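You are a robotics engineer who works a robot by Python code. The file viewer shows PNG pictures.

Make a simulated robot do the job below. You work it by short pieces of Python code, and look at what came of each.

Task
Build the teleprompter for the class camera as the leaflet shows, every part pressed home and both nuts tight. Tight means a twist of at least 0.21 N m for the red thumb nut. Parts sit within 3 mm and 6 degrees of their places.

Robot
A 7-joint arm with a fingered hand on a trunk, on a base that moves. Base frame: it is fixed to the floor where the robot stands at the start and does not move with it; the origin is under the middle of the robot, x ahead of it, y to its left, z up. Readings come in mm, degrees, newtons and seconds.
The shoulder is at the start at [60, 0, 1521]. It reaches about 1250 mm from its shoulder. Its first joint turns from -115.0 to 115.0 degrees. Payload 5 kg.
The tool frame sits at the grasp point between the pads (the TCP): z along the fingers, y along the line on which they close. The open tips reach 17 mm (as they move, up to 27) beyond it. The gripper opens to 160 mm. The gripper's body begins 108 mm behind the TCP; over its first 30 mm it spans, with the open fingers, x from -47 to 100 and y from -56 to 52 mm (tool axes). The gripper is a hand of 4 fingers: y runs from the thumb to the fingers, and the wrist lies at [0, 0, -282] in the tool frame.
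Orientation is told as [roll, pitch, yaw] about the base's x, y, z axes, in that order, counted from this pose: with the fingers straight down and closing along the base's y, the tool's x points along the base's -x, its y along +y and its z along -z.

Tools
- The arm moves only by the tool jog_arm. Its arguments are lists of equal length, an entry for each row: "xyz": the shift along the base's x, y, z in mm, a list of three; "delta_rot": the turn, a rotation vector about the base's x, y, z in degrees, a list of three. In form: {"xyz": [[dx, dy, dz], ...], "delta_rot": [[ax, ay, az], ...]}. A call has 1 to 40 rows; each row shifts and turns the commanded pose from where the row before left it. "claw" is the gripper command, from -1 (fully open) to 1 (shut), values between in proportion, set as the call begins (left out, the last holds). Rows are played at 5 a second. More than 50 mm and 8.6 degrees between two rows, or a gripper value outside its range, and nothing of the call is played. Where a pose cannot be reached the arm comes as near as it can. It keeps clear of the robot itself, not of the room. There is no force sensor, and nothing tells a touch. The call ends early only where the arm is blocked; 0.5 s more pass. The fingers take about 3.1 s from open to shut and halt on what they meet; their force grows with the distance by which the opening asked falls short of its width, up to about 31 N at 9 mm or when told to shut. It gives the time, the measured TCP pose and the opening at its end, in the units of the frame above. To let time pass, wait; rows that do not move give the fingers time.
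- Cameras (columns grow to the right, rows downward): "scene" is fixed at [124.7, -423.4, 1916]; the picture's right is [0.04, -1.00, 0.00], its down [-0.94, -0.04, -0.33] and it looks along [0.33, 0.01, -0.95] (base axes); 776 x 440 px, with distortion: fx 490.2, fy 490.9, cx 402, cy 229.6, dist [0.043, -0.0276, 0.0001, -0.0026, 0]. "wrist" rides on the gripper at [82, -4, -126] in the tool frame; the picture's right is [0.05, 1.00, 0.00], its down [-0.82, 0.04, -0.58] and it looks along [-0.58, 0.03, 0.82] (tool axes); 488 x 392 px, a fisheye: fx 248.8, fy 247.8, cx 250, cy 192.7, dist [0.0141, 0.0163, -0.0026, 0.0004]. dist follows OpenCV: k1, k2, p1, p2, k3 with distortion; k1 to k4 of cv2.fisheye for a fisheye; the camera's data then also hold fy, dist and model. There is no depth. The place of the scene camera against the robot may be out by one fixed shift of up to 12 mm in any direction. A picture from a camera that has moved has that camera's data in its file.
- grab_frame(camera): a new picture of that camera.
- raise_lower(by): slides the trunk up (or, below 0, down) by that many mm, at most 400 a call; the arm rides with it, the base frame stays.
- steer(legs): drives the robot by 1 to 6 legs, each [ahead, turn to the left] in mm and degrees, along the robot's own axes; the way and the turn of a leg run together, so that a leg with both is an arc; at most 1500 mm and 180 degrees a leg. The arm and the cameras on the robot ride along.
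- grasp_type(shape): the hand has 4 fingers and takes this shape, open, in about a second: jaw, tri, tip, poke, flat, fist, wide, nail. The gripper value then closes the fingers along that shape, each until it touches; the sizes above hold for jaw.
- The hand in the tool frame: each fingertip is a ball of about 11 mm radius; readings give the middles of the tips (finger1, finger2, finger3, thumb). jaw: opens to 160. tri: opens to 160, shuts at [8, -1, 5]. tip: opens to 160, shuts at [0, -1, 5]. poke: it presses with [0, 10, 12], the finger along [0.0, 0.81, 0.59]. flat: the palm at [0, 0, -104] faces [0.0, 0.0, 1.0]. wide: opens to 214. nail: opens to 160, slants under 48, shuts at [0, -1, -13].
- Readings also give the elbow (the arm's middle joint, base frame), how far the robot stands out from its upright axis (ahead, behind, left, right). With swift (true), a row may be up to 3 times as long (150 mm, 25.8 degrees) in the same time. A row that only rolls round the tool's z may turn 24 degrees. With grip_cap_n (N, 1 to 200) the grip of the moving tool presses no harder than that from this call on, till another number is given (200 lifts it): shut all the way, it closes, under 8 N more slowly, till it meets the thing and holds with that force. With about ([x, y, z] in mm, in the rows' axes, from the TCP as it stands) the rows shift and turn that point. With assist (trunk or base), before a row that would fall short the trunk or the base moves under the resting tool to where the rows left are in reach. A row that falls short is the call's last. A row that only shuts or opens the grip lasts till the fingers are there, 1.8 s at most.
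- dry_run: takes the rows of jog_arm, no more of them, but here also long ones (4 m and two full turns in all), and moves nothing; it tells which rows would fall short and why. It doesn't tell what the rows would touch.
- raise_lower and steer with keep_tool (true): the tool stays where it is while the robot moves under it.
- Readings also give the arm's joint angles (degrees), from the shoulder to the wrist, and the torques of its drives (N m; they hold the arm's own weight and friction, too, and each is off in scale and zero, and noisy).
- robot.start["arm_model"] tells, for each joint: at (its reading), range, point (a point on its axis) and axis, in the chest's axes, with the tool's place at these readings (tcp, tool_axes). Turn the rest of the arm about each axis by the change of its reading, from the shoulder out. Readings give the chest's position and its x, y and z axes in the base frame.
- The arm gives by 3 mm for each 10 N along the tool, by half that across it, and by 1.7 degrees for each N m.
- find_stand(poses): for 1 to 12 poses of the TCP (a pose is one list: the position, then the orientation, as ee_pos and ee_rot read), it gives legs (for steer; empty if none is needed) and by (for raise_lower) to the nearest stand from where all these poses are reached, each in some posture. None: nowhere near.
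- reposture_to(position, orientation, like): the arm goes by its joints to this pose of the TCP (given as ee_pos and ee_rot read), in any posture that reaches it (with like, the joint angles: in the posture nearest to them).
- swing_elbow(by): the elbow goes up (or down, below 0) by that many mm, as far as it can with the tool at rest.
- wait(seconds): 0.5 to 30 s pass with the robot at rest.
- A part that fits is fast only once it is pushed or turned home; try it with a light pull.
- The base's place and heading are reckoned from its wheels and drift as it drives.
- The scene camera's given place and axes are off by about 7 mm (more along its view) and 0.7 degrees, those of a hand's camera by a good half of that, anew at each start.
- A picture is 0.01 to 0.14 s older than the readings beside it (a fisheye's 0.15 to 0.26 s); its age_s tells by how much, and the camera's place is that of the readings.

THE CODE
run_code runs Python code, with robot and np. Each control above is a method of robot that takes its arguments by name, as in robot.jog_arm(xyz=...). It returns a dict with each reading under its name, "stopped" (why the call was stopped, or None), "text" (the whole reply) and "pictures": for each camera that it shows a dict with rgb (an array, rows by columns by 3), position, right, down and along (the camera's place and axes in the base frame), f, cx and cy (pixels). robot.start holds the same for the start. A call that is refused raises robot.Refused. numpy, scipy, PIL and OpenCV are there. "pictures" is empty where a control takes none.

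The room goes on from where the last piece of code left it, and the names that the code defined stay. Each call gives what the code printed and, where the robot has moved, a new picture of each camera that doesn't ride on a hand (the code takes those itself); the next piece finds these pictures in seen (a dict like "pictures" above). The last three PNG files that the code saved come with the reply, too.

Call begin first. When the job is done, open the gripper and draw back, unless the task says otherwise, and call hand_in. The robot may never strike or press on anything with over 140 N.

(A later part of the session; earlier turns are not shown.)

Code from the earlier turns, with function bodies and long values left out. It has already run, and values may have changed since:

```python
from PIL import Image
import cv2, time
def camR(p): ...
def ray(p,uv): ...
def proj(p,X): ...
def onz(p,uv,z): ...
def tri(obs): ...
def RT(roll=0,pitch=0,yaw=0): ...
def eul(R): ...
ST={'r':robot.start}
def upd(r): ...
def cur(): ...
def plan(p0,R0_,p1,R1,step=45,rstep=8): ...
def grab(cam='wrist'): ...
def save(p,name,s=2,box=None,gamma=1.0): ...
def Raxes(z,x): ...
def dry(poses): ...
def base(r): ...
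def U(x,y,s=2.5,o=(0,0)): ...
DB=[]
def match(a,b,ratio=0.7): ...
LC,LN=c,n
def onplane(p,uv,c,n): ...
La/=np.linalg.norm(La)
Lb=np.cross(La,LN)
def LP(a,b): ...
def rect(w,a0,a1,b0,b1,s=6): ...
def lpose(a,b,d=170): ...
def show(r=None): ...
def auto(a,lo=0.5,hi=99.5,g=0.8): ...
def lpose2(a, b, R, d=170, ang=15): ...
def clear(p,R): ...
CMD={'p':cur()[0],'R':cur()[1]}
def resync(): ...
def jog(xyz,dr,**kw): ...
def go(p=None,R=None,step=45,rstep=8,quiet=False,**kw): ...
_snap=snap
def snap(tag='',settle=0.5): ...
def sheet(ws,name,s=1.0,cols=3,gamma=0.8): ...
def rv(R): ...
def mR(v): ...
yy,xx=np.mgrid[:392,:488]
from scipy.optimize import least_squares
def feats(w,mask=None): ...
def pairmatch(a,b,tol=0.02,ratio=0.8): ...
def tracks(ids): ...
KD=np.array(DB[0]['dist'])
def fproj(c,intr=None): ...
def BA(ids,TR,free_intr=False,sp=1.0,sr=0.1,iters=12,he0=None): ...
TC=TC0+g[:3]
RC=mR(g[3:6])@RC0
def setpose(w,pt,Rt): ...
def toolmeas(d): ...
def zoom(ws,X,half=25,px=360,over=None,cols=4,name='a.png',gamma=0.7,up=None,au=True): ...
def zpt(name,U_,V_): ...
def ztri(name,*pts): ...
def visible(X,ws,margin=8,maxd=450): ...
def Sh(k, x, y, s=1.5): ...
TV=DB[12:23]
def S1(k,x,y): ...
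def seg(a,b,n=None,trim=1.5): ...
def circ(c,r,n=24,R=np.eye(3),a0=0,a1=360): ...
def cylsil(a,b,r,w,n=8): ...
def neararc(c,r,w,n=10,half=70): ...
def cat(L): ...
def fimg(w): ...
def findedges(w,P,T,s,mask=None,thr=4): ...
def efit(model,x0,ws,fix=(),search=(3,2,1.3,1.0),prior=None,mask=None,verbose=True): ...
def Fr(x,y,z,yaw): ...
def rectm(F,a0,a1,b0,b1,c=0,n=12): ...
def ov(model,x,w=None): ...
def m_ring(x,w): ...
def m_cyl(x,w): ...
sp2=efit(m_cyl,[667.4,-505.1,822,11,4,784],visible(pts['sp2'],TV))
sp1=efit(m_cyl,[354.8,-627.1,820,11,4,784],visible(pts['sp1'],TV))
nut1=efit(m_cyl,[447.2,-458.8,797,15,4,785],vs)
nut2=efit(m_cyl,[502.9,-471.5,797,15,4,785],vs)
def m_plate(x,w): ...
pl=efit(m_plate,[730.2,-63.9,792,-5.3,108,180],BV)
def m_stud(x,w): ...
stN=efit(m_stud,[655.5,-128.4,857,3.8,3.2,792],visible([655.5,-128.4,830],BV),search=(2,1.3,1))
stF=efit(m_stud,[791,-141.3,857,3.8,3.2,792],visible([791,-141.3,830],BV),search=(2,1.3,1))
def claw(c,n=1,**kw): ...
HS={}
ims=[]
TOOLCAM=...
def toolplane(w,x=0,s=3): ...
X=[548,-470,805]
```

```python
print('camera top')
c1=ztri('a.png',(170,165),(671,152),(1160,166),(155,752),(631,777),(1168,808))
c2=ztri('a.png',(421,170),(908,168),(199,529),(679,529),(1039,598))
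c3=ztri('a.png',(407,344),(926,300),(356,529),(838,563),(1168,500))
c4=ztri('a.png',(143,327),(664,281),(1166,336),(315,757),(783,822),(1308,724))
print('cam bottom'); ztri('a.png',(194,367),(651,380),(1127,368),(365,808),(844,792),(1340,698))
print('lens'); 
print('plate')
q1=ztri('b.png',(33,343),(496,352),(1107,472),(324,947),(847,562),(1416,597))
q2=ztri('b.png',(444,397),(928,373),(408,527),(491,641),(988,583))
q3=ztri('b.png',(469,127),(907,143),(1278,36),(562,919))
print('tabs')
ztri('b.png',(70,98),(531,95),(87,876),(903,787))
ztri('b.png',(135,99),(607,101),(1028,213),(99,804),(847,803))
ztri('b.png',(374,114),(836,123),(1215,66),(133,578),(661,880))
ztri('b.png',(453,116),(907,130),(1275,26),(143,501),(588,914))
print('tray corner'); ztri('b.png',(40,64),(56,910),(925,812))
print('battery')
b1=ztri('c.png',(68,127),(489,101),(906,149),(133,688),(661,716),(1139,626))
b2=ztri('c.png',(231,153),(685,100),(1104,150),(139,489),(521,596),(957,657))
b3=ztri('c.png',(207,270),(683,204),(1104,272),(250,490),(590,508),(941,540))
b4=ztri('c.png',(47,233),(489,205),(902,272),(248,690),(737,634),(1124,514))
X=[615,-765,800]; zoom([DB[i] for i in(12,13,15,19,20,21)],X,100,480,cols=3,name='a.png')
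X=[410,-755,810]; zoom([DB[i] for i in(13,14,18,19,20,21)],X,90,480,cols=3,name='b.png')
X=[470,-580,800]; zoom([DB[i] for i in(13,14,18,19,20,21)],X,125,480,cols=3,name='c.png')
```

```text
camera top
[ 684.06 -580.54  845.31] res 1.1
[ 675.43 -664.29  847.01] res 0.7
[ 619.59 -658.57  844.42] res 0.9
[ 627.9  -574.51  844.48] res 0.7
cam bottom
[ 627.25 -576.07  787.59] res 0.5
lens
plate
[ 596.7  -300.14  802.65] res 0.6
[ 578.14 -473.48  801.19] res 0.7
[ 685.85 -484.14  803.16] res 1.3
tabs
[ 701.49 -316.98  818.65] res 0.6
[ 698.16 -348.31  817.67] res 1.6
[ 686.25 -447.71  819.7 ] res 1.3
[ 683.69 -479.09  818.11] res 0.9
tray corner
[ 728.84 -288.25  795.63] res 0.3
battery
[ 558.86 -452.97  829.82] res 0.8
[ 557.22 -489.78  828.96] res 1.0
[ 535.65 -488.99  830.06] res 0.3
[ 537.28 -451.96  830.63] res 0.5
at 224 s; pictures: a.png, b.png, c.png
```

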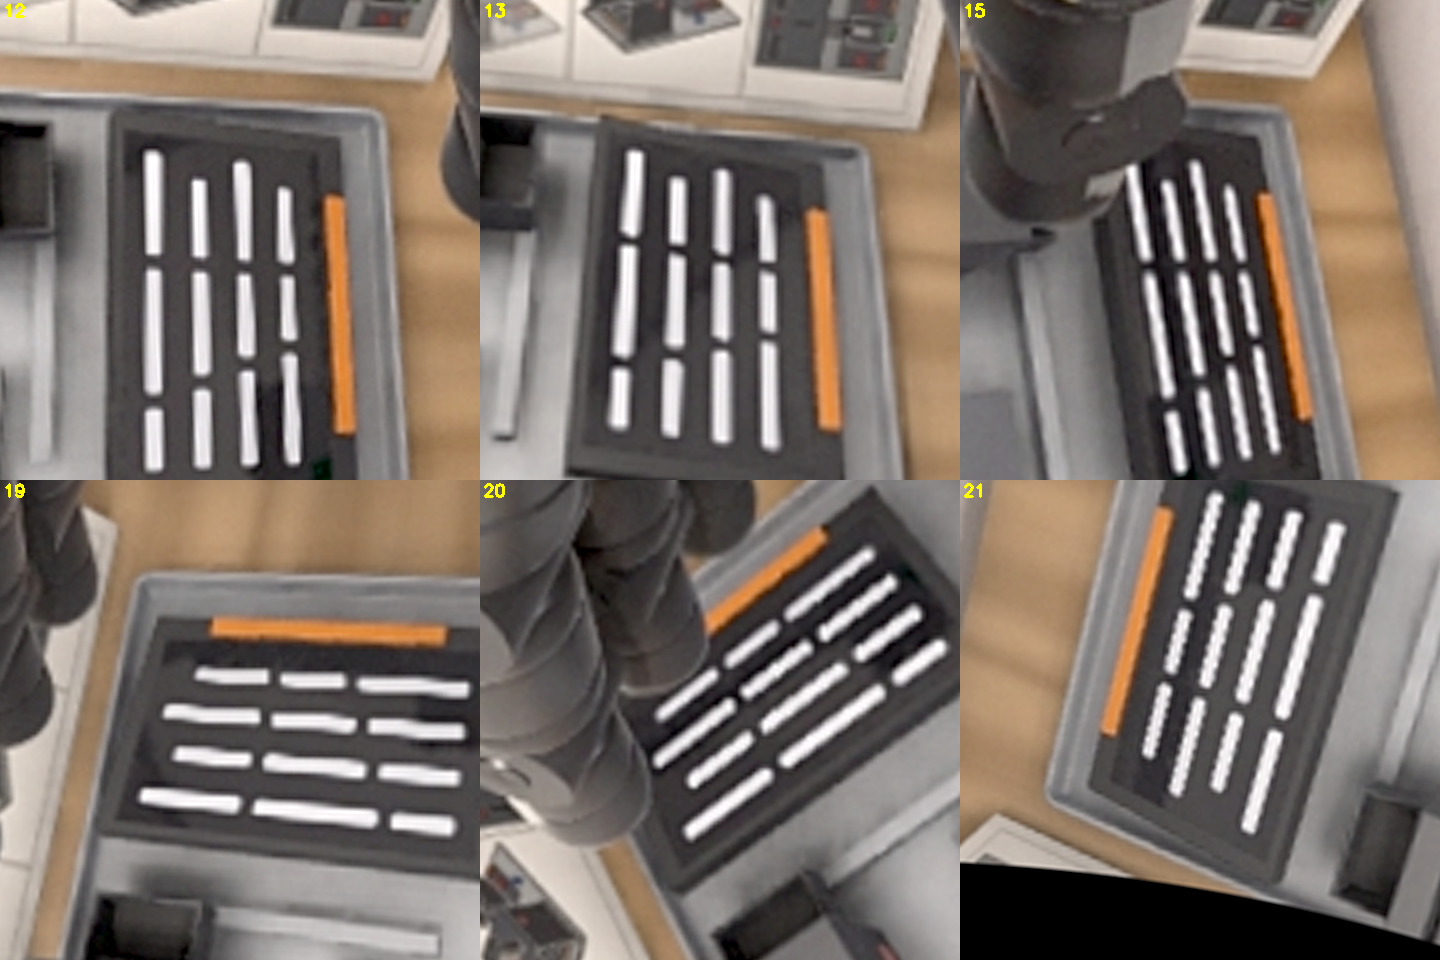

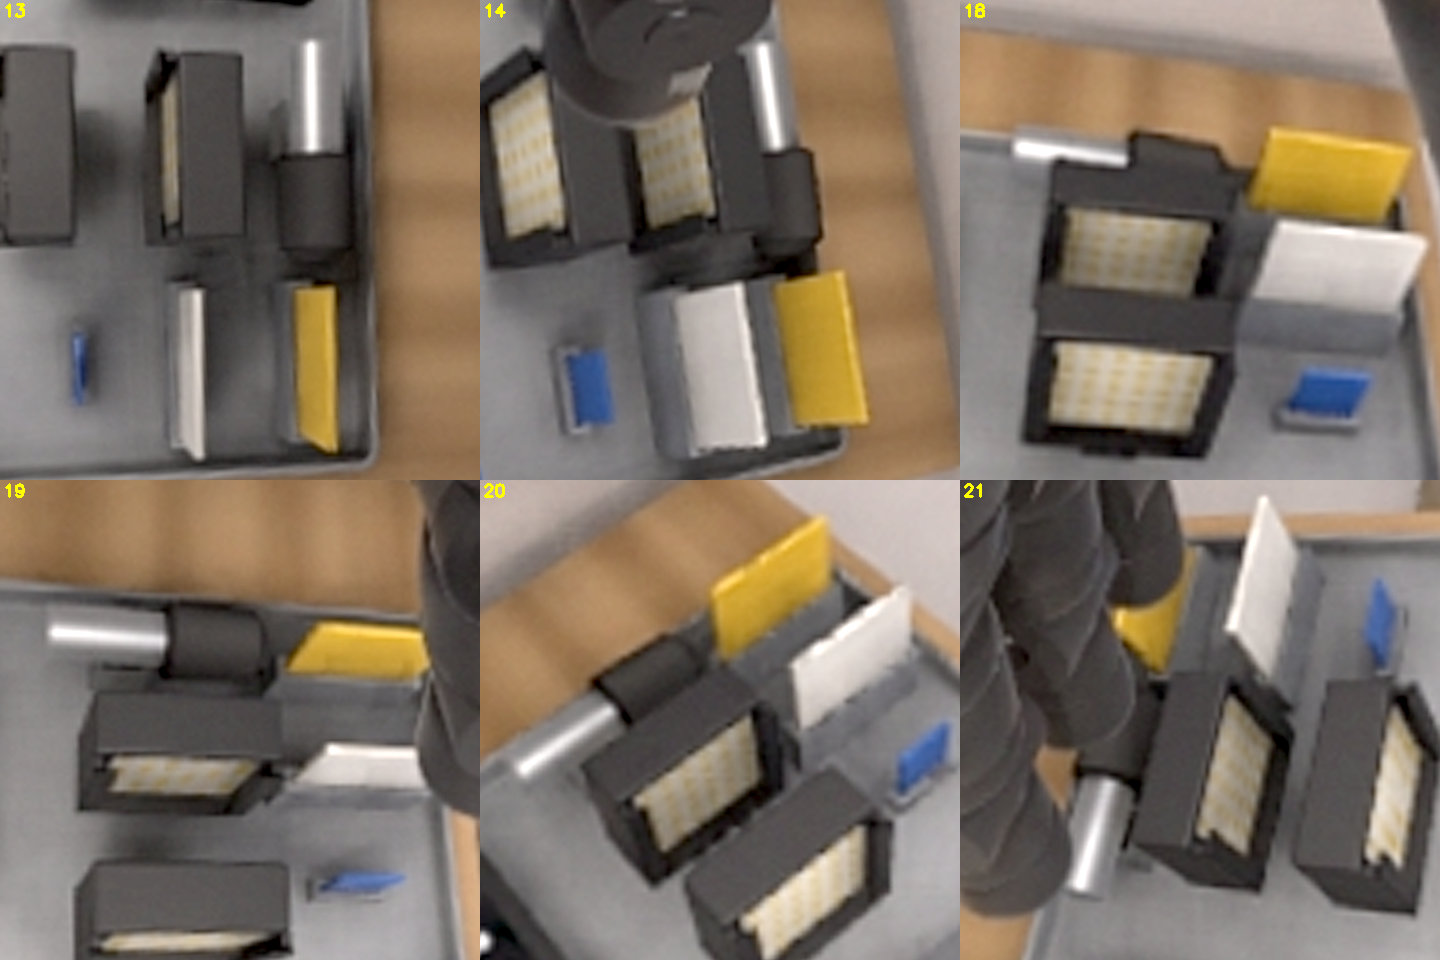

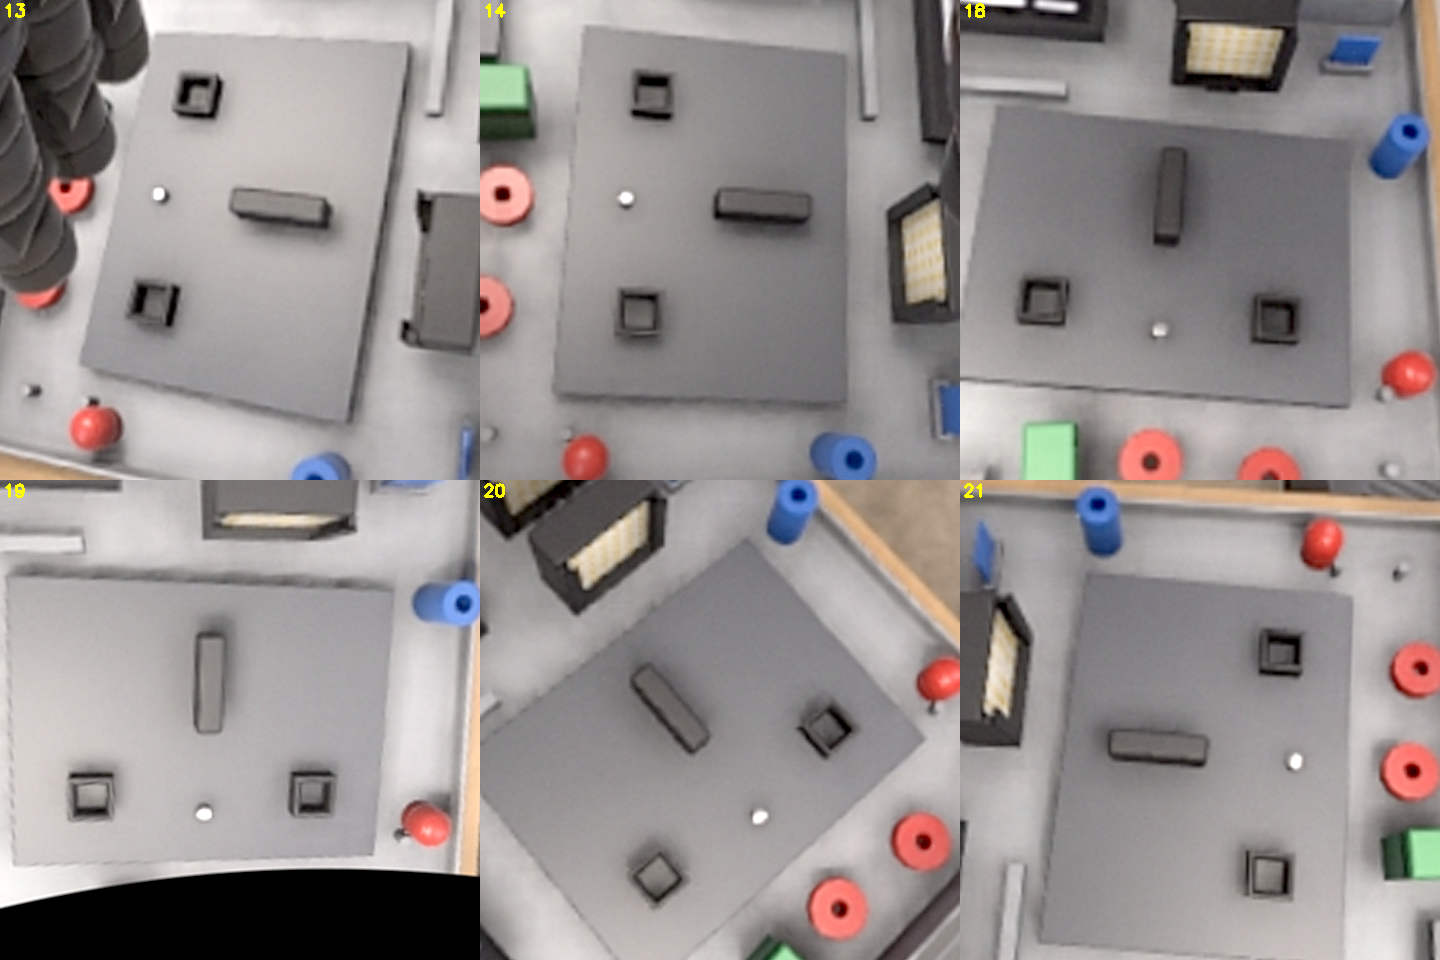

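```python
print('tablet')
t1=ztri('a.png',(112,106),(601,117),(100,833),(678,893),(1283,886))
t2=ztri('a.png',(339,138),(821,162),(1259,137),(159,617),(1089,782))
t3=ztri('a.png',(566,472),(1396,492))
print('orange'); ztri('a.png',(334,196),(817,210),(1265,194),(212,627),(1109,736)); ztri('a.png',(344,433),(830,431),(1305,419),(446,636),(823,534),(1165,510))
print('bars'); ztri('a.png',(153,150),(635,150),(140,796),(686,836),(1249,832));ztri('a.png',(153,470),(619,430),(1180,473),(455,826),(945,645),(1335,522))
print('graybar'); ztri('a.png',(41,460),(504,433),(437,944))
print('tray corner'); ztri('a.png',(381,113),(863,148),(1287,109),(138,576),(1048,798)); ztri('b.png',(374,464),(845,451))
print('yellow'); ztri('b.png',(334,288),(842,272),(1271,128),(318,622),(713,586)); ztri('b.png',(335,451),(867,422),(1409,147),(824,517))
print('white'); ztri('b.png',(200,290),(742,283),(1278,221),(328,745),(791,661),(1231,628)); ztri('b.png',(202,458),(764,443),(1425,237),(908,587),(1264,497))
print('sd'); ztri('b.png',(81,334),(605,352),(1301,371),(340,875),(897,763),(1375,626)); ztri('b.png',(81,404),(611,423),(1369,374),(404,877),(949,723),(1381,579))
print('mic'); ztri('b.png',(309,41),(1015,148),(49,630),(517,770),(1085,890)); ztri('b.png',(314,250),(790,250),(266,640))
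print('light2'); ztri('b.png',(241,54),(1057,160),(100,693),(583,762),(1135,848)); ztri('b.png',(242,237),(1236,168),(280,700),(730,668),(1174,674)); ztri('b.png',(180,56),(98,757),(636,806),(1197,846))
print('light1'); ztri('b.png',(72,47),(98,860),(686,880),(1294,860),(1046,283)); ztri('b.png',(72,244),(288,864),(831,765),(1327,682),(1233,300),(632,245))
print('lid')
l1=ztri('c.png',(82,364),(553,393),(1349,404),(374,853),(924,740),(1352,596))
l2=ztri('c.png',(345,419),(846,401),(1351,142),(393,591),(749,539),(1087,573))
l3=ztri('c.png',(407,43),(845,55),(997,106),(7,576),(1041,942))
l4=ztri('c.png',(584,27),(14,864))
print('handle'); ztri('c.png',(232,199),(719,201),(1167,236),(208,730),(700,745),(1207,750)); ztri('c.png',(322,208),(809,202),(1173,148),(211,634),(641,673),(1110,745))
print('peg'); ztri('c.png',(159,194),(626,198),(1160,329),(204,813),(759,816),(1295,761))
X=[490,-360,850]; zoom([DB[i] for i in(14,15,16,17,18,22)],X,150,500,cols=3,name='a.png',gamma=0.55)
```

```text
tablet
[ 671.26 -716.38  808.17] res 2.0
[ 656.12 -815.92  798.15] res 0.9
[ 515.56 -698.5   808.78] res 0.2
orange
[ 631.05 -809.72  797.63] res 0.6
[ 531.04 -799.05  795.56] res 0.4
bars
[ 652.52 -730.85  811.48] res 0.4
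[ 528.88 -717.32  811.18] res 0.6
graybar
[ 537.55 -677.07  791.84] res 0.3
tray corner
[ 668.68 -839.39  794.84] res 0.7
[ 315.06 -801.16  793.53] res 0.2
yellow
[ 388.07 -776.59  849.25] res 0.8
[ 335.   -770.16  848.6 ] res 0.4
white
[ 393.32 -731.4   849.49] res 0.9
[ 340.37 -725.11  848.32] res 0.8
sd
[ 382.74 -691.46  817.24] res 2.2
[ 358.92 -689.16  816.3 ] res 0.7
mic
[ 479.06 -787.18  822.32] res 1.4
[ 400.61 -780.09  821.03] res 1.6
light2
[ 469.07 -754.26  850.47] res 1.8
[ 409.5  -746.69  854.11] res 1.6
[ 469.66 -732.7   849.32] res 2.5
light1
[ 474.82 -699.53  851.86] res 1.1
[ 414.44 -693.89  850.17] res 0.9
lid
[ 402.05 -490.56  794.24] res 0.7
[ 381.23 -635.91  796.88] res 1.4
[ 573.91 -664.51  796.8 ] res 0.5
[ 596.18 -519.08  794.  ] res 0.0
handle
[ 488.4  -578.93  811.96] res 0.6
[ 482.32 -625.84  815.03] res 1.1
peg
[ 494.94 -533.36  803.27] res 0.4
at 224 s; pictures: a.png
```

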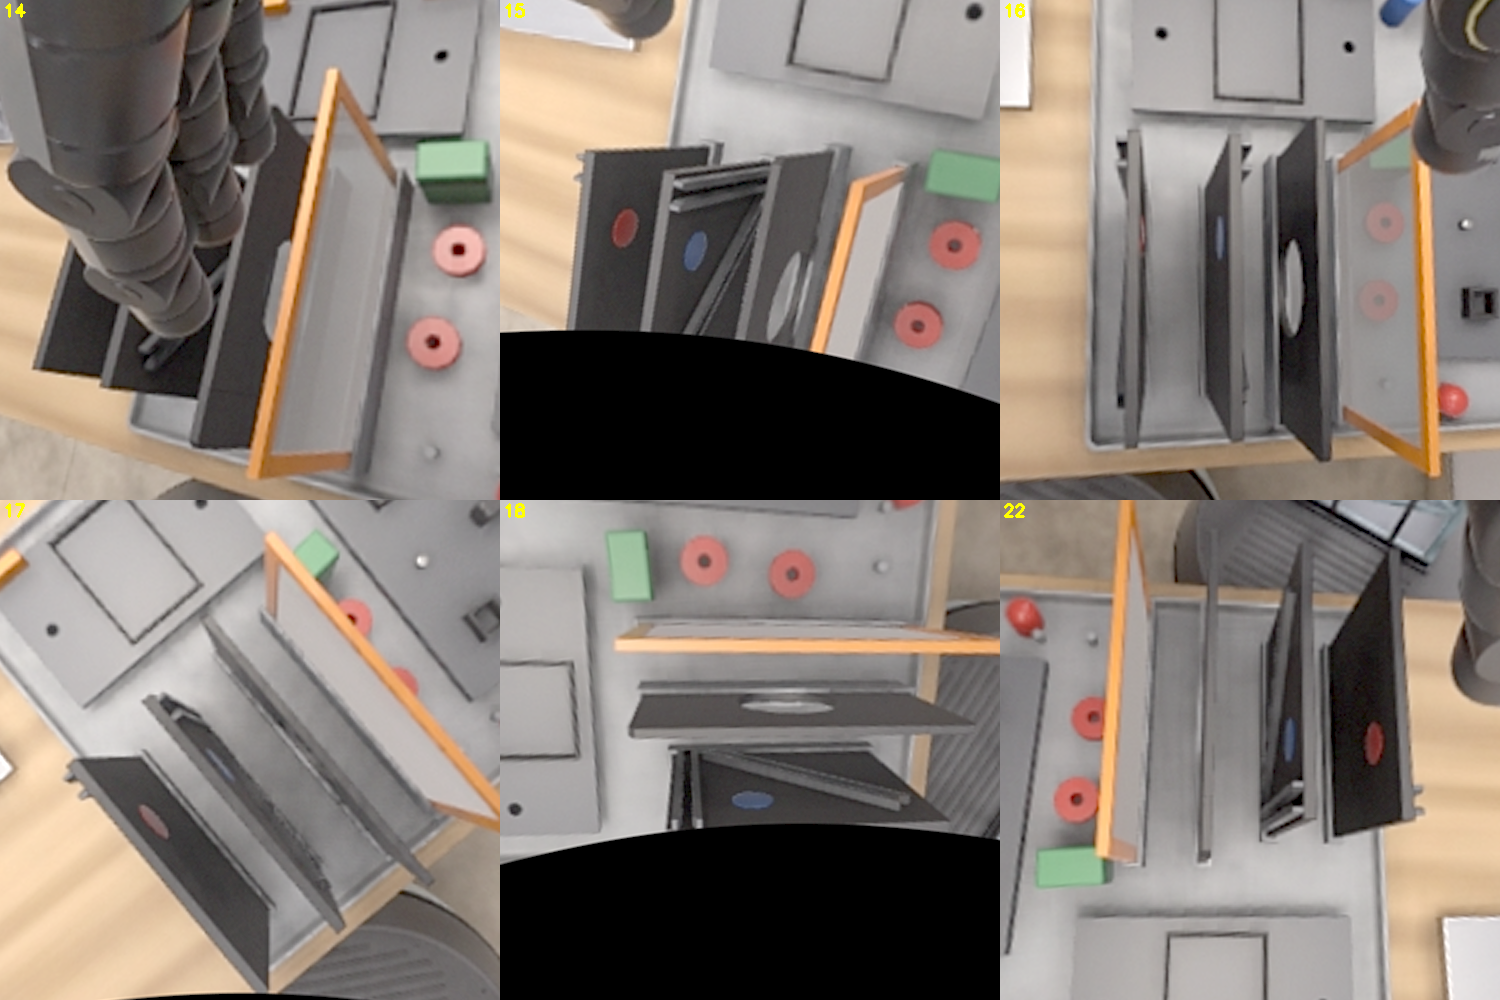

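```python
print('glass'); g1=ztri('a.png',(333,70),(858,183),(1417,104),(273,536),(618,646),(1104,854)); g2=ztri('a.png',(256,475),(1434,473))
print('back'); k1=ztri('a.png',(1320,119),(774,157),(209,627),(631,731),(1205,851)); k2=ztri('a.png',(198,445),(1326,459),(430,884),(973,727),(1213,533))
print('blue'); u1=ztri('a.png',(1237,135),(670,171),(146,700),(1311,820)); u2=ztri('a.png',(1237,440),(106,386),(341,928),(1305,545))
print('red'); d1=ztri('a.png',(1134,131),(588,150),(78,760),(1408,820)); d2=ztri('a.png',(1132,446),(38,369),(266,990),(1394,551))
print('glass low'); ztri('a.png',(396,176),(902,168),(1338,165),(270,612),(1134,864))
X=[480,-890,890]; zoom([DB[i] for i in(12,13,19,20)],X,150,500,cols=2,name='b.png',gamma=0.8)
```

```text
glass
[ 546.51 -435.67  933.51] res 1.7
[ 374.72 -417.16  933.05] res 0.2
back
[ 548.89 -392.59  907.48] res 3.2
[ 380.38 -374.63  906.25] res 0.9
blue
[ 539.69 -345.79  924.03] res 0.9
[ 401.76 -330.69  924.13] res 0.4
red
[ 544.14 -300.83  924.81] res 2.4
[ 406.73 -285.22  924.27] res 1.0
glass low
[ 546.63 -436.01  811.27] res 1.7
at 224 s; pictures: b.png
```

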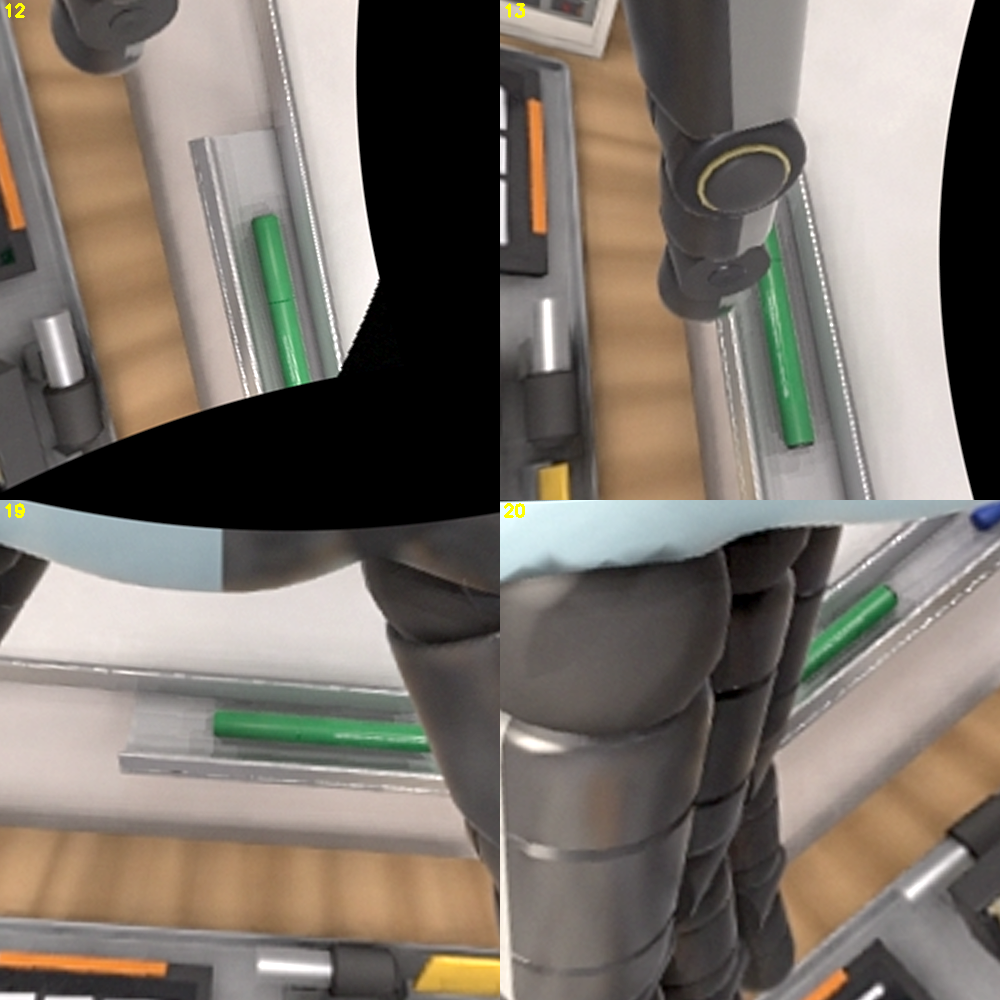

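```python
ztri('b.png',(190,141),(120,757)); ztri('b.png',(263,215),(215,724)); ztri('b.png',(798,445),(892,592)); ztri('b.png',(273,128),(135,690))
OB={}
def addbox(n,c,yaw,sx,sy,z0,z1): OB[n]=(np.array([c[0],c[1],(z0+z1)/2]),mR([0,0,yaw]),np.array([sx/2,sy/2,(z1-z0)/2]))
def addcyl(n,c,r,z0,z1): OB[n]=(np.array([c[0],c[1],(z0+z1)/2]),None,np.array([r,(z1-z0)/2]))
def addline(n,a,b,t,z0,z1):
    a=np.array(a)[:2];b=np.array(b)[:2];d=b-a; addbox(n,(a+b)/2,np.degrees(np.arctan2(d[1],d[0])),np.linalg.norm(d),t,z0,z1)
addbox('table',(660,-380),-6.2,660,1080,700,785)
tc=[(728.8,-288.3),(668.7,-839.4),(315.1,-801.2),(375.2,-250.1)]
for i in range(4): addline('rim%d'%i,tc[i],tc[(i+1)%4],6,780,796)
OB['leaflet']=(LP(210,148)-LN*3,np.stack([La,Lb,np.cross(La,Lb)],1),np.array([212,152,4.]))
addbox('camera',(651.7,-619.5),-6,57,85,785,853); addbox('lens',(658.5,-552),-6,50,52,789,841); addbox('bay',(646,-675),-6,46,28,785,820)
addbox('cplate',(641.3,-392.5),-6,109,175,785,804); addbox('tab1',(696,-332),-6,10,33,800,819); addbox('tab2',(681,-463),-6,10,33,800,819)
addbox('battery',(547.2,-471),-2.5,22,38,785,830)
addbox('tablet',(586,-757),-6.3,157,104,785,813); addbox('gbar',(585,-682),-6.3,100,8,785,793)
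addline('yellow',(388,-776.6),(335,-770.2),4,785,849); addline('white',(393.3,-731.4),(340.4,-725.1),4,785,849); addline('sd',(383,-691.5),(359,-689),4,785,817)
addline('yhold',(391,-777),(332,-770),12,785,815); addline('whold',(396,-731.7),(337,-725),12,785,815);addline('shold',(386,-691.8),(356,-688.7),9,785,797)
addline('mic',(479,-787.2),(398,-780),26,785,836)
addbox('light2',(440.5,-737),-6.3,61,29,785,852); addbox('light1',(446,-683),-6.3,61,29,785,852)
addbox('lid',(488.3,-577.5),-8.3,196,147,785,797); addline('handle',(488.6,-577),(482,-628),13,785,815); addcyl('sockA',(549,-543),15,785,806); addcyl('sockB',(440,-527),15,785,806); addcyl('lidpeg',(495,-533.4),4,785,804)
addline('glass',g1,g2,8,785,934); addline('back',k1,k2,7,785,908); addline('blue',u1,u2,7,785,925); addline('red',d1,d2,7,785,925)
addline('bluerail',u1+[-.8,-7,0],u2+[-.8,-7,0],8,785,920); addline('redrail',d1+[.8,7,0],d2+[.8,7,0],8,785,920)
addline('ghold',g1+[3,0,0],g2-[3,0,0],15,785,812)
addcyl('sp1',sp1,11,785,823); addcyl('sp2',sp2,11,785,823); addcyl('nut1',nut1,14.5,785,799); addcyl('nut2',nut2,14.5,785,799); addcyl('cap',(369,-504),11,785,812)
addcyl('peg1',(382,-497),3.5,785,800); addcyl('peg2',(383,-459),3.5,785,800)
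addbox('base',pl[:2],pl[3],216,360,780,795); addcyl('stN',stN,4,790,858); addcyl('stF',stF,4,790,858)
def hand(gap,shape='jaw'):
    S=[]; g=gap/2
    def chain(P,Rr,x):
        for i in range(len(P)-1):
            for t in np.linspace(0,1,5): S.append([x,*(np.array(P[i])*(1-t)+np.array(P[i+1])*t),Rr[i]*(1-t)+Rr[i+1]*t])
    k1=np.interp(g,[0,20,40,80],[50,65,72,72]); k2=np.interp(g,[0,20,40,80],[26,44,62,90])
    chain([(-g-12.5,4),(-k2,-16),(-k1,-51),(-36,-105)],[11.5,13,15,16],0)
    k1=np.interp(g,[0,20,40,80],[47,62,70,70]); k2=np.interp(g,[0,20,40,80],[28,48,66,90])
    for x in(30,0,-30):
        act=shape=='jaw' or x==0 or(shape=='tri' and x==30)
        if act: chain([(g+10.3,6),(k2,-15),(k1,-52),(36,-105)],[11,12,13,14],x)
        else: chain([(123,-13),(104,-31),(75,-62),(36,-105)],[12,12,13,14],x)
    for x in(-30,0,30,60,82):
        for y in(-35,0,33):
            for z in(-124,-150): S.append([x,y if x<50 else y*0.4,z,21])
    for z in range(-180,-290,-25): S.append([0,0,z,55])
    return np.array(S)
def sdist(X,o):
    c,R,h=o
    if R is None: q=np.c_[np.hypot(*(X-c)[:,:2].T),np.abs((X-c)[:,2])]-h
    else: q=np.abs((X-c)@R)-h
    return np.linalg.norm(np.maximum(q,0),axis=1)+np.minimum(q.max(1),0)
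def clr(p,R,gap,shape='jaw',skip=(),n=3,up=(0,20,45,80),dirn=(0,0,1)):
    S=hand(gap,shape); X=np.vstack([np.array(p)+np.array(dirn)*u+S[:,:3]@R.T for u in up]); rr=np.tile(S[:,3],len(up))
    d=sorted([(round(float((sdist(X,o)-rr).min()),1),k) for k,o in OB.items() if k not in skip]); return d[:n]
for shp in('jaw','tip'):
    for yaw in range(40,-300,-15):
        c=clr([*sp2[:2],819],RT(0,0,yaw),32,shp,skip=('sp2',)); c1=clr([*sp1[:2],819],RT(0,0,yaw),32,shp,skip=('sp1',))
        print(shp,yaw,c[:2],c1[:2])
```

```text
[ 549.42 -834.28  940.94] res 2.3
[ 502.17 -882.39  918.36] res 0.2
[ 371.68 -853.46  932.6 ] res 0.3
[ 545.17 -891.78  934.33] res 0.5
jaw 40 [(-10.8, 'lens'), (-8.2, 'tab2')] [(6.0, 'rim2'), (11.7, 'light1')]
jaw 25 [(-17.3, 'lens'), (-13.5, 'tab2')] [(6.7, 'rim2'), (11.2, 'lid')]
jaw 10 [(-24.4, 'lens'), (-5.6, 'tab2')] [(6.0, 'lid'), (9.3, 'rim2')]
jaw -5 [(-26.1, 'lens'), (-6.0, 'tab2')] [(5.0, 'lid'), (7.1, 'rim2')]
jaw -20 [(-25.1, 'lens'), (-12.0, 'tab2')] [(5.0, 'lid'), (6.0, 'rim2')]
jaw -35 [(-22.9, 'lens'), (-10.3, 'tab2')] [(5.0, 'lid'), (6.7, 'rim2')]
jaw -50 [(-16.5, 'lens'), (-6.6, 'tab2')] [(5.0, 'lid'), (7.5, 'rim2')]
jaw -65 [(-13.4, 'tab2'), (-9.2, 'lens')] [(5.5, 'lid'), (7.5, 'rim2')]
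jaw -80 [(-8.7, 'tab2'), (-2.0, 'cplate')] [(5.0, 'lid'), (5.7, 'light1')]
jaw -95 [(-5.8, 'lens'), (0.1, 'tab2')] [(0.9, 'light1'), (5.0, 'lid')]
jaw -110 [(-14.4, 'lens'), (6.2, 'rim0')] [(5.0, 'lid'), (7.8, 'rim2')]
jaw -125 [(-24.2, 'lens'), (2.7, 'cplate')] [(5.0, 'lid'), (5.4, 'sd')]
jaw -140 [(-31.6, 'lens'), (-0.1, 'cplate')] [(3.7, 'sd'), (5.0, 'lid')]
jaw -155 [(-29.7, 'lens'), (-0.5, 'cplate')] [(0.8, 'light1'), (5.0, 'lid')]
jaw -170 [(-23.4, 'lens'), (-0.5, 'cplate')] [(6.0, 'rim2'), (8.2, 'lid')]
jaw -185 [(-26.1, 'lens'), (-6.5, 'tab2')] [(6.7, 'rim2'), (10.9, 'sd')]
jaw -200 [(-25.0, 'lens'), (-11.4, 'tab2')] [(5.9, 'sd'), (9.2, 'rim2')]
jaw -215 [(-24.0, 'lens'), (-10.7, 'tab2')] [(3.6, 'sd'), (7.0, 'rim2')]
jaw -230 [(-32.6, 'lens'), (-3.0, 'tab2')] [(6.0, 'rim2'), (7.4, 'sd')]
jaw -245 [(-29.7, 'lens'), (2.9, 'cplate')] [(6.0, 'rim2'), (6.6, 'lid')]
jaw -260 [(-22.4, 'lens'), (-1.9, 'cplate')] [(6.0, 'rim2'), (6.5, 'lid')]
jaw -275 [(-13.6, 'lens'), (-2.0, 'cplate')] [(6.0, 'rim2'), (6.5, 'lid')]
jaw -290 [(-6.6, 'lens'), (-2.0, 'cplate')] [(6.0, 'rim2'), (6.5, 'lid')]
tip 40 [(-10.8, 'lens'), (-0.9, 'cplate')] [(6.0, 'rim2'), (11.7, 'light1')]
tip 25 [(-17.3, 'lens'), (-2.0, 'cplate')] [(6.7, 'rim2'), (16.6, 'lid')]
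tip 10 [(-24.4, 'lens'), (-2.0, 'cplate')] [(8.0, 'cap'), (9.3, 'rim2')]
tip -5 [(-26.1, 'lens'), (-6.0, 'tab2')] [(13.7, 'rim2'), (13.9, 'cap')]
tip -20 [(-25.1, 'lens'), (-12.0, 'tab2')] [(8.0, 'cap'), (10.8, 'rim2')]
tip -35 [(-22.9, 'lens'), (-10.3, 'tab2')] [(8.1, 'rim2'), (10.4, 'lid')]
tip -50 [(-16.5, 'lens'), (-12.9, 'leaflet')] [(7.2, 'lid'), (7.5, 'rim2')]
tip -65 [(-14.3, 'leaflet'), (-9.2, 'lens')] [(5.0, 'handle'), (5.5, 'lid')]
tip -80 [(-15.6, 'leaflet'), (-0.2, 'lens')] [(5.0, 'lid'), (6.6, 'handle')]
tip -95 [(-13.9, 'leaflet'), (8.1, 'rim0')] [(-8.8, 'light1'), (5.0, 'handle')]
tip -110 [(-15.8, 'leaflet'), (3.7, 'lens')] [(-16.9, 'light1'), (5.0, 'lid')]
tip -125 [(-15.4, 'leaflet'), (-3.5, 'lens')] [(-13.9, 'light1'), (-12.3, 'light2')]
tip -140 [(-15.7, 'leaflet'), (-10.8, 'lens')] [(-18.4, 'light1'), (-14.3, 'light2')]
tip -155 [(-17.0, 'lens'), (-14.6, 'leaflet')] [(-16.4, 'light2'), (-8.5, 'white')]
tip -170 [(-32.3, 'camera'), (-23.4, 'lens')] [(-9.4, 'light2'), (-4.5, 'white')]
tip -185 [(-26.1, 'lens'), (-15.7, 'camera')] [(-9.6, 'white'), (8.3, 'yellow')]
tip -200 [(-33.0, 'camera'), (-25.0, 'lens')] [(-4.6, 'white'), (3.6, 'yellow')]
tip -215 [(-21.7, 'lens'), (-17.1, 'camera')] [(5.8, 'white'), (7.0, 'rim2')]
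tip -230 [(-15.5, 'lens'), (-3.0, 'tab2')] [(6.0, 'rim2'), (7.9, 'lid')]
tip -245 [(-8.5, 'lens'), (3.9, 'cplate')] [(6.0, 'rim2'), (6.6, 'lid')]
tip -260 [(-3.6, 'battery'), (0.6, 'lens')] [(6.0, 'rim2'), (6.5, 'lid')]
tip -275 [(-10.0, 'battery'), (8.6, 'rim0')] [(6.1, 'rim2'), (6.5, 'lid')]
tip -290 [(-8.9, 'battery'), (2.8, 'glass')] [(6.0, 'rim2'), (6.5, 'lid')]
at 224 s; pictures: none, as the robot has not moved
```

```python
def snap(tag='',settle=0.5,mask=None):
    w=_snap(tag,settle); w['cmd_p']=CMD['p'].copy(); w['cmd_R']=CMD['R'].copy(); w['gap']=ST['r']['finger_gap']; w['shape']=ST['r']['shape']; w['tq']=np.array(ST['r']['joint torques'])
    p,R=toolmeas(w); setpose(w,p,R); w['mask']=handmask(w['gap'],w['shape']) if mask is None else mask
    return w
def handmask(gap,shape,grow=3):
    m=np.zeros((392,488),np.uint8)
    for x,y,z,r in hand(gap,shape):
        if z<-110: continue
        c=np.array([x,y,z]); uv=proj(TOOLCAM,c); D=np.linalg.norm(c-TC)
        cv2.circle(m,(int(uv[0]),int(uv[1])),int(250*np.arcsin(min(r/D,.9))*1.1+grow),1,-1)
    m[358:]=1; m[np.hypot(xx-250,yy-192.7)>268]=1
    return m
def gap2c(g): return float(np.clip(1-g/80.,-1,1))
def grip(g,**kw):
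    r=claw(gap2c(g),**kw); print('gap',r['finger_gap'],'tips',r['fingertips']); return r
def shape(s): return upd(robot.grasp_type(shape=s))
def travel(p,R,zs=1000,**kw):
    p=np.array(p,float); c=CMD['p']
    if c[2]<zs-1: go([c[0],c[1],zs],quiet=True,**kw)
    go([p[0],p[1],max(zs,p[2])],R,quiet=True,**kw)
    return go(p,R,step=25)
shape('tip'); grip(36)
Rg=RT(0,0,-5.5)
def tcp_for(c,R,off=(0,-1,0)): return np.array(c,float)-R@np.array(off,float)
travel(tcp_for([*sp1[:2],880],Rg),Rg); w1=snap()
go(tcp_for([*sp1[:2],850],Rg),step=10); w2=snap()
for w in(w1,w2):
    x=efit(m_cyl,sp1,[w],fix=(2,5)); print(w['tp']-w['cmd_p'])
a=w2['rgb'].copy(); a[w2['mask']>0]=a[w2['mask']>0]//2+60; save(a,'a.png',2)
```

```text
gap 36.2 tips [[29.6, 122.8, -12.0], [-0.1, 27.5, 5.9], [-30.6, 125.2, -14.1], [0.2, -30.7, 3.9]]
t 233.1 pos [354.0, -628.7, 880.3] rot [0.0, 0.0, -5.5] gap 35.8 stop None q [40.4, 50.2, 21.4, 111.5, -40.2, 25.9, -108.4] elb [154.6, -506.7, 1562.0]
t 234.7 pos [354.4, -627.0, 849.5] rot [-0.1, 0.0, -5.5] gap 35.8 stop None q [38.5, 52.9, 19.1, 110.8, -41.7, 23.2, -106.9] elb [170.8, -516.9, 1542.7]
[ 356.13 -628.05  822.73   10.72    4.46  785.03] mad 0.14 n 62 sd [0.08 0.07 0.07 0.08]
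[-0.9  -2.07  0.54]
[ 356.2  -627.59  822.73   10.79    4.45  785.03] mad 0.26 n 61 sd [0.1  0.07 0.07 0.11]
[-0.95 -0.05 -0.24]
at 235 s; pictures: scene, a.png
```

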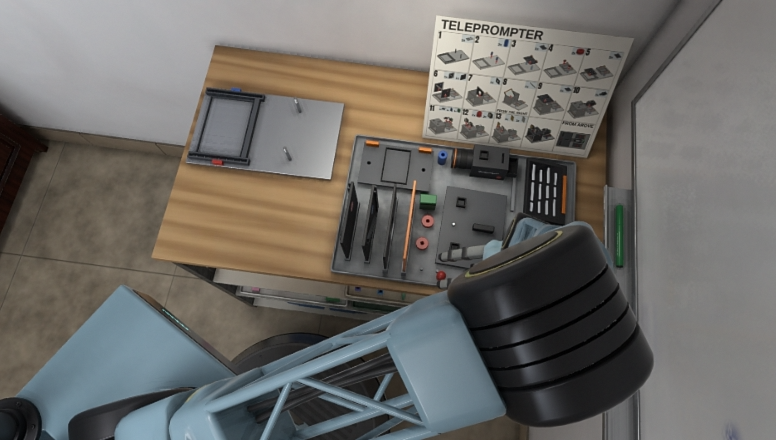

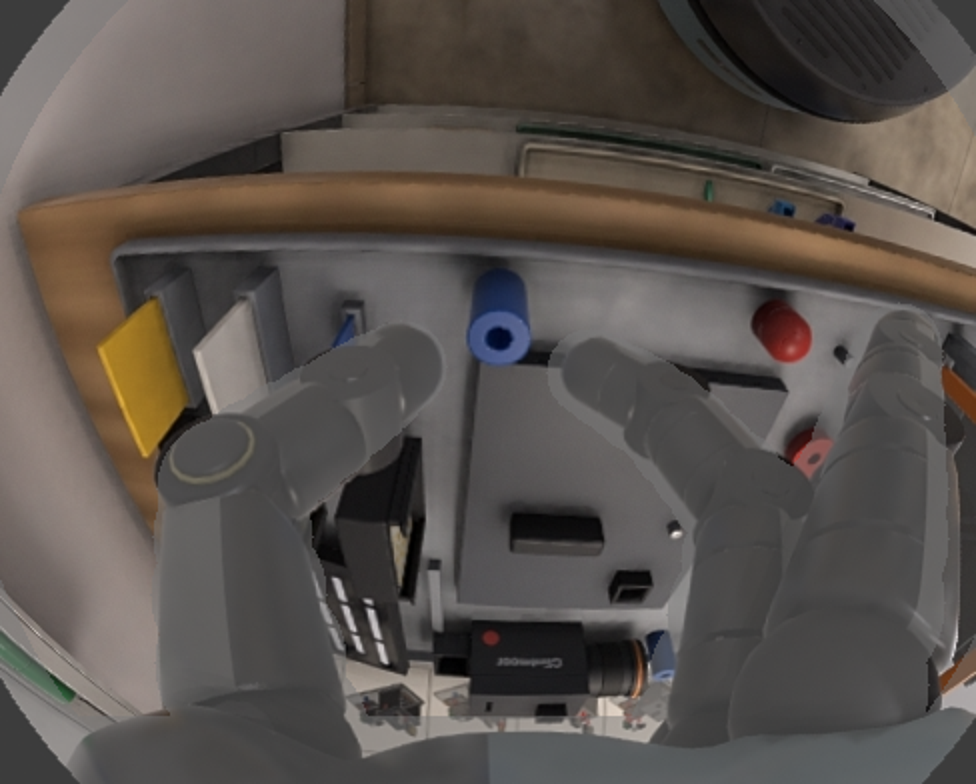

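```python
def intool(w,X): return w['tR'].T@(np.array(X)-w['tp'])
def tv(w):
    t=dict(TOOLCAM); t['rgb']=w['rgb']; t['mask']=w['mask']; t['id']=w['id']; return t
go(tcp_for([356.1+0.9,-627.6,818],Rg,(0,-1.3,0)),step=8); w=snap()
x=efit(m_cyl,sp1,[w],fix=(2,5)); print(intool(w,x[:3]),w['tp'])
zoom([w],x[:3]-[0,0,15],45,600,name='a.png',over=ov(m_cyl,x,w))
```

```text
t 236.6 pos [356.3, -626.2, 817.4] rot [0.0, 0.1, -5.6] gap 35.8 stop None q [36.8, 56.0, 17.1, 109.4, -43.0, 21.0, -105.6] elb [185.1, -529.6, 1517.0]
[ 356.54 -627.58  822.73   10.85    4.52  785.03] mad 0.22 n 62 sd [0.08 0.05 0.06 0.07]
[-0.31 -0.97 -4.86] [ 356.32 -626.59  817.87]
at 237 s; pictures: scene, a.png
```

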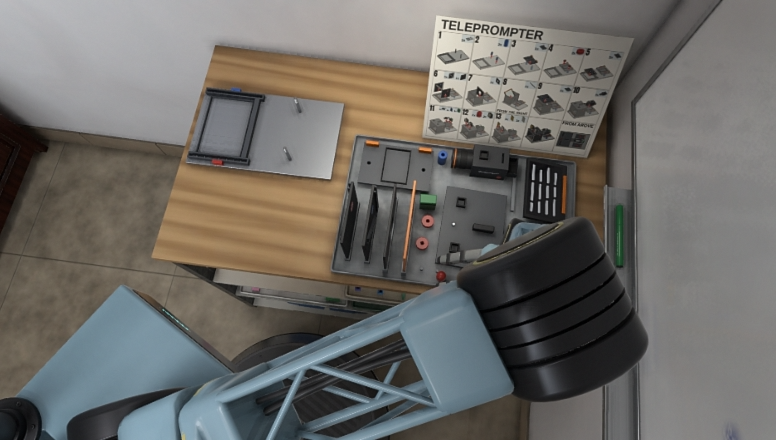

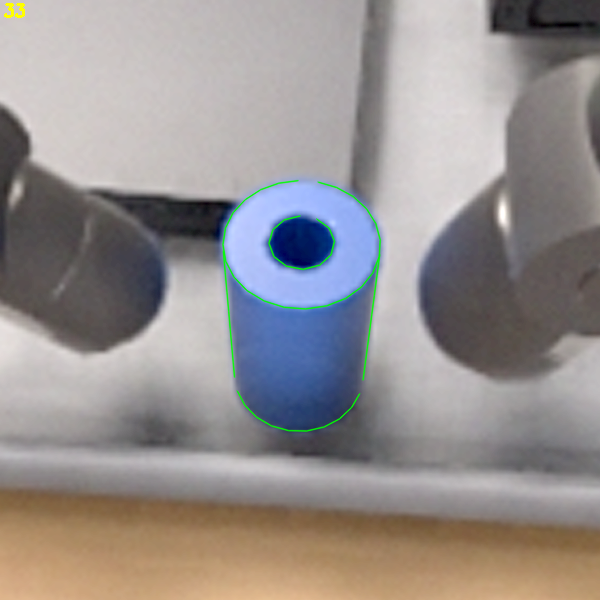

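```python
grip(15); upd(robot.wait(seconds=0.5)); print(ST['r']['finger_gap'],ST['r']['fingertips'])
go(CMD['p']+[0,0,12],step=4); go(CMD['p']+[0,0,60],step=20)
w=snap(); print(w['gap'],w['tips'])
# held cylinder in tool frame: top centre, tilt x,y ; r, rh, L fixed
def m_hcyl(x,w,r=10.85,rh=4.5,L=37.7):
    R=mR([x[3],x[4],0]); top=x[:3]; bot=top+R@[0,0,L]
    v=R.T@(w['position']-bot); a=np.degrees(np.arctan2(v[1],v[0]))
    return [circ(top,r,24,R),circ(top,rh,12,R),circ(bot,r,10,R,a-65,a+65)]+cylsil(top+R@[0,0,L*0.6],bot,r,w,6)
t=tv(w); t['mask']=False
h=efit(m_hcyl,[-0.3,-1,-4.9,0,0],[t],prior=[3,3,1.0,5,5])
zoom([t],h[:3]+[0,0,15],45,600,name='a.png',over=ov(m_hcyl,h,t))
```

```text
gap 18.0 tips [[29.7, 119.8, -10.3], [0.3, 18.5, 5.7], [-30.0, 120.1, -10.7], [-0.5, -19.9, 3.2]]
17.2 [[30.0, 107.2, -1.4], [0.3, 18.5, 5.7], [-29.7, 106.6, -0.7], [-0.3, -19.7, 3.0]]
t 239.9 pos [358.6, -626.9, 828.5] rot [-0.1, 0.0, -5.6] gap 16.8 stop None q [37.3, 54.9, 17.8, 109.8, -42.5, 21.9, -105.9] elb [181.6, -522.5, 1524.8]
t 240.9 pos [355.8, -626.3, 891.4] rot [-0.1, 0.0, -5.6] gap 16.8 stop None q [40.6, 49.0, 22.1, 112.2, -40.0, 26.4, -108.3] elb [153.4, -504.4, 1571.3]
16.8 [[ 30.4  95.9   3.6]
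 [  0.3  18.5   5.7]
 [-29.7  93.9   4.5]
 [ -0.2 -21.2   4.8]]
[-1.9   1.3  -2.52  2.37  1.13] mad 0.13 n 63 sd [0.3  0.06 0.45 0.16 0.24]
at 241 s; pictures: scene, a.png
```

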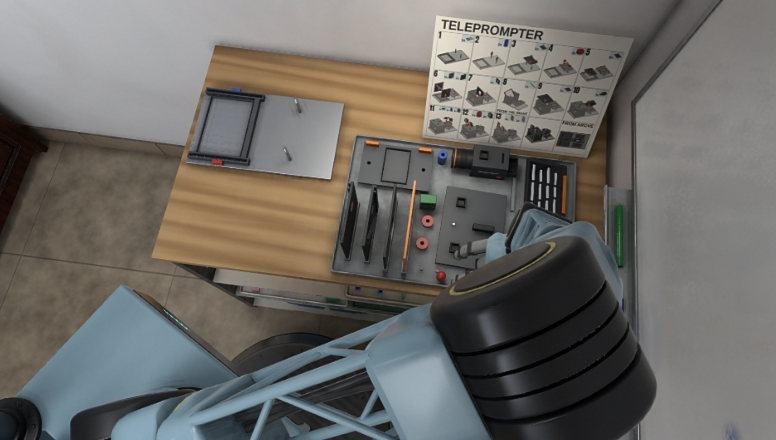

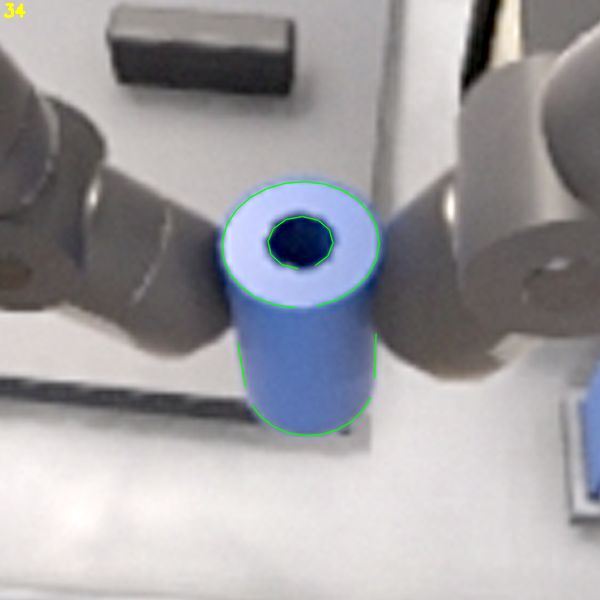

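```python
def reloc(w,model,search=(3,2,1.2),sp=0.7,sr=0.08,verbose=True,mask=None):
    p0,R0_=toolmeas(w); v=np.zeros(6)
    def setv(v): setpose(w,p0+v[:3],mR(v[3:])@R0_)
    for s in search:
        setv(v); P,T=cat(model(w)); e=findedges(w,P,T,s,mask)
        def f(y):
            setv(y); return np.r_[((proj(w,P)-e[0])*e[1]).sum(1)*e[2],y/np.array([sp]*3+[sr]*3)*0.3*2]
        o=least_squares(f,v,loss='soft_l1',f_scale=max(0.25,s/5)); v=o.x
    setv(v); nz=o.fun[:-6][np.abs(o.fun[:-6])>1e-9]
    if verbose: print('reloc',v,'mad %.2f n %d'%(np.median(np.abs(nz)),len(nz)),'true-cmd',w['tp']-w['cmd_p'],rv(w['tR']@w['cmd_R'].T))
    return v
def studsil(st,w,z0=797,z1=855): return cylsil([st[0],st[1],z0],[st[0],st[1],z1],3.8,w,14)
def m_base(w): return m_plate(pl,w)+studsil(stN,w)+studsil(stF,w)+[neararc([*stN[:2],795.5],3.8,w,6),neararc([*stF[:2],795.5],3.8,w,6)]
def addmask(w,P,grow=3):
    uv=proj(w,P); hull=cv2.convexHull(np.round(uv).astype(np.int32)); m=np.zeros((392,488),np.uint8); cv2.fillConvexPoly(m,hull,1)
    w['mask']=w['mask']|cv2.dilate(m,np.ones((2*grow+1,2*grow+1),np.uint8))
def towor(w,P): return w['tp']+np.array(P)@w['tR'].T
def fit_held_cyl(w,x0=(-0.3,0,-4.7,0,0),pr=(0.15,3,2,5,5)):
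    t=tv(w); t['mask']=False
    return efit(m_hcyl,x0,[t],prior=pr)
h=fit_held_cyl(w,(-0.3,1,-4.7,2,0))
def cylpose(h,bot,yaw,L=37.7):
    Rh=mR([h[3],h[4],0]); R=RT(0,0,yaw)@Rh.T; b=h[:3]+Rh@[0,0,L]
    return np.array(bot)-R@b,R
p,R=cylpose(h,[*stF[:2],864],-5.5); print(p,eul(R))
travel(p+[0,0,20],R); go(p,step=7); w=snap()
h=fit_held_cyl(w,h); addmask(w,towor(w,cat(m_hcyl(h,tv(w)))[0])); reloc(w,m_base)
b=towor(w,h[:3]+mR([h[3],h[4],0])@[0,0,37.7]); print('bottom',b,b-stF[:3],w['tips'])
zoom([w],stF[:3],45,600,name='a.png',over=[circ(stF[:3],3.8)[0],circ([*stF[:2],795],3.8)[0]]+[(towor(w,l),(255,0,0)) for l in ov(m_hcyl,h,tv(w))])
```

```text
[-1.88  1.28 -2.56  2.3   1.16] mad 0.12 n 63 sd [0.32 0.06 0.5  0.17 0.25]
[ 789.   -142.66  899.05] [ 2.3  -1.16 -5.52]
t 247.2 pos [788.9, -142.4, 920.1] rot [2.5, -1.3, -5.6] gap 16.9 stop None q [-13.7, 57.0, 27.8, 88.4, -32.2, 41.2, -64.8] elb [453.8, -259.2, 1512.2]
t 248.1 pos [790.0, -143.1, 899.9] rot [2.5, -1.3, -5.6] gap 16.9 stop None q [-14.2, 58.7, 27.0, 87.9, -32.8, 39.9, -64.5] elb [461.8, -257.8, 1496.8]
[-0.42  1.06 -5.19  2.24  0.32] mad 0.18 n 60 sd [0.52 0.08 0.62 0.24 0.47]
reloc [-0.27  0.   -0.89 -0.15 -0.01  0.1 ] mad 0.19 n 84 true-cmd [ 0.58 -0.77 -0.76] [ 0.03 -0.21  0.04]
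bottom [ 790.65 -142.62  865.83] [-0.28 -0.95  7.32] [[ 30.4  95.9   3.6]
 [  0.3  18.5   5.7]
 [-29.7  93.9   4.5]
 [ -0.2 -21.2   4.8]]
at 249 s; pictures: scene, a.png
```

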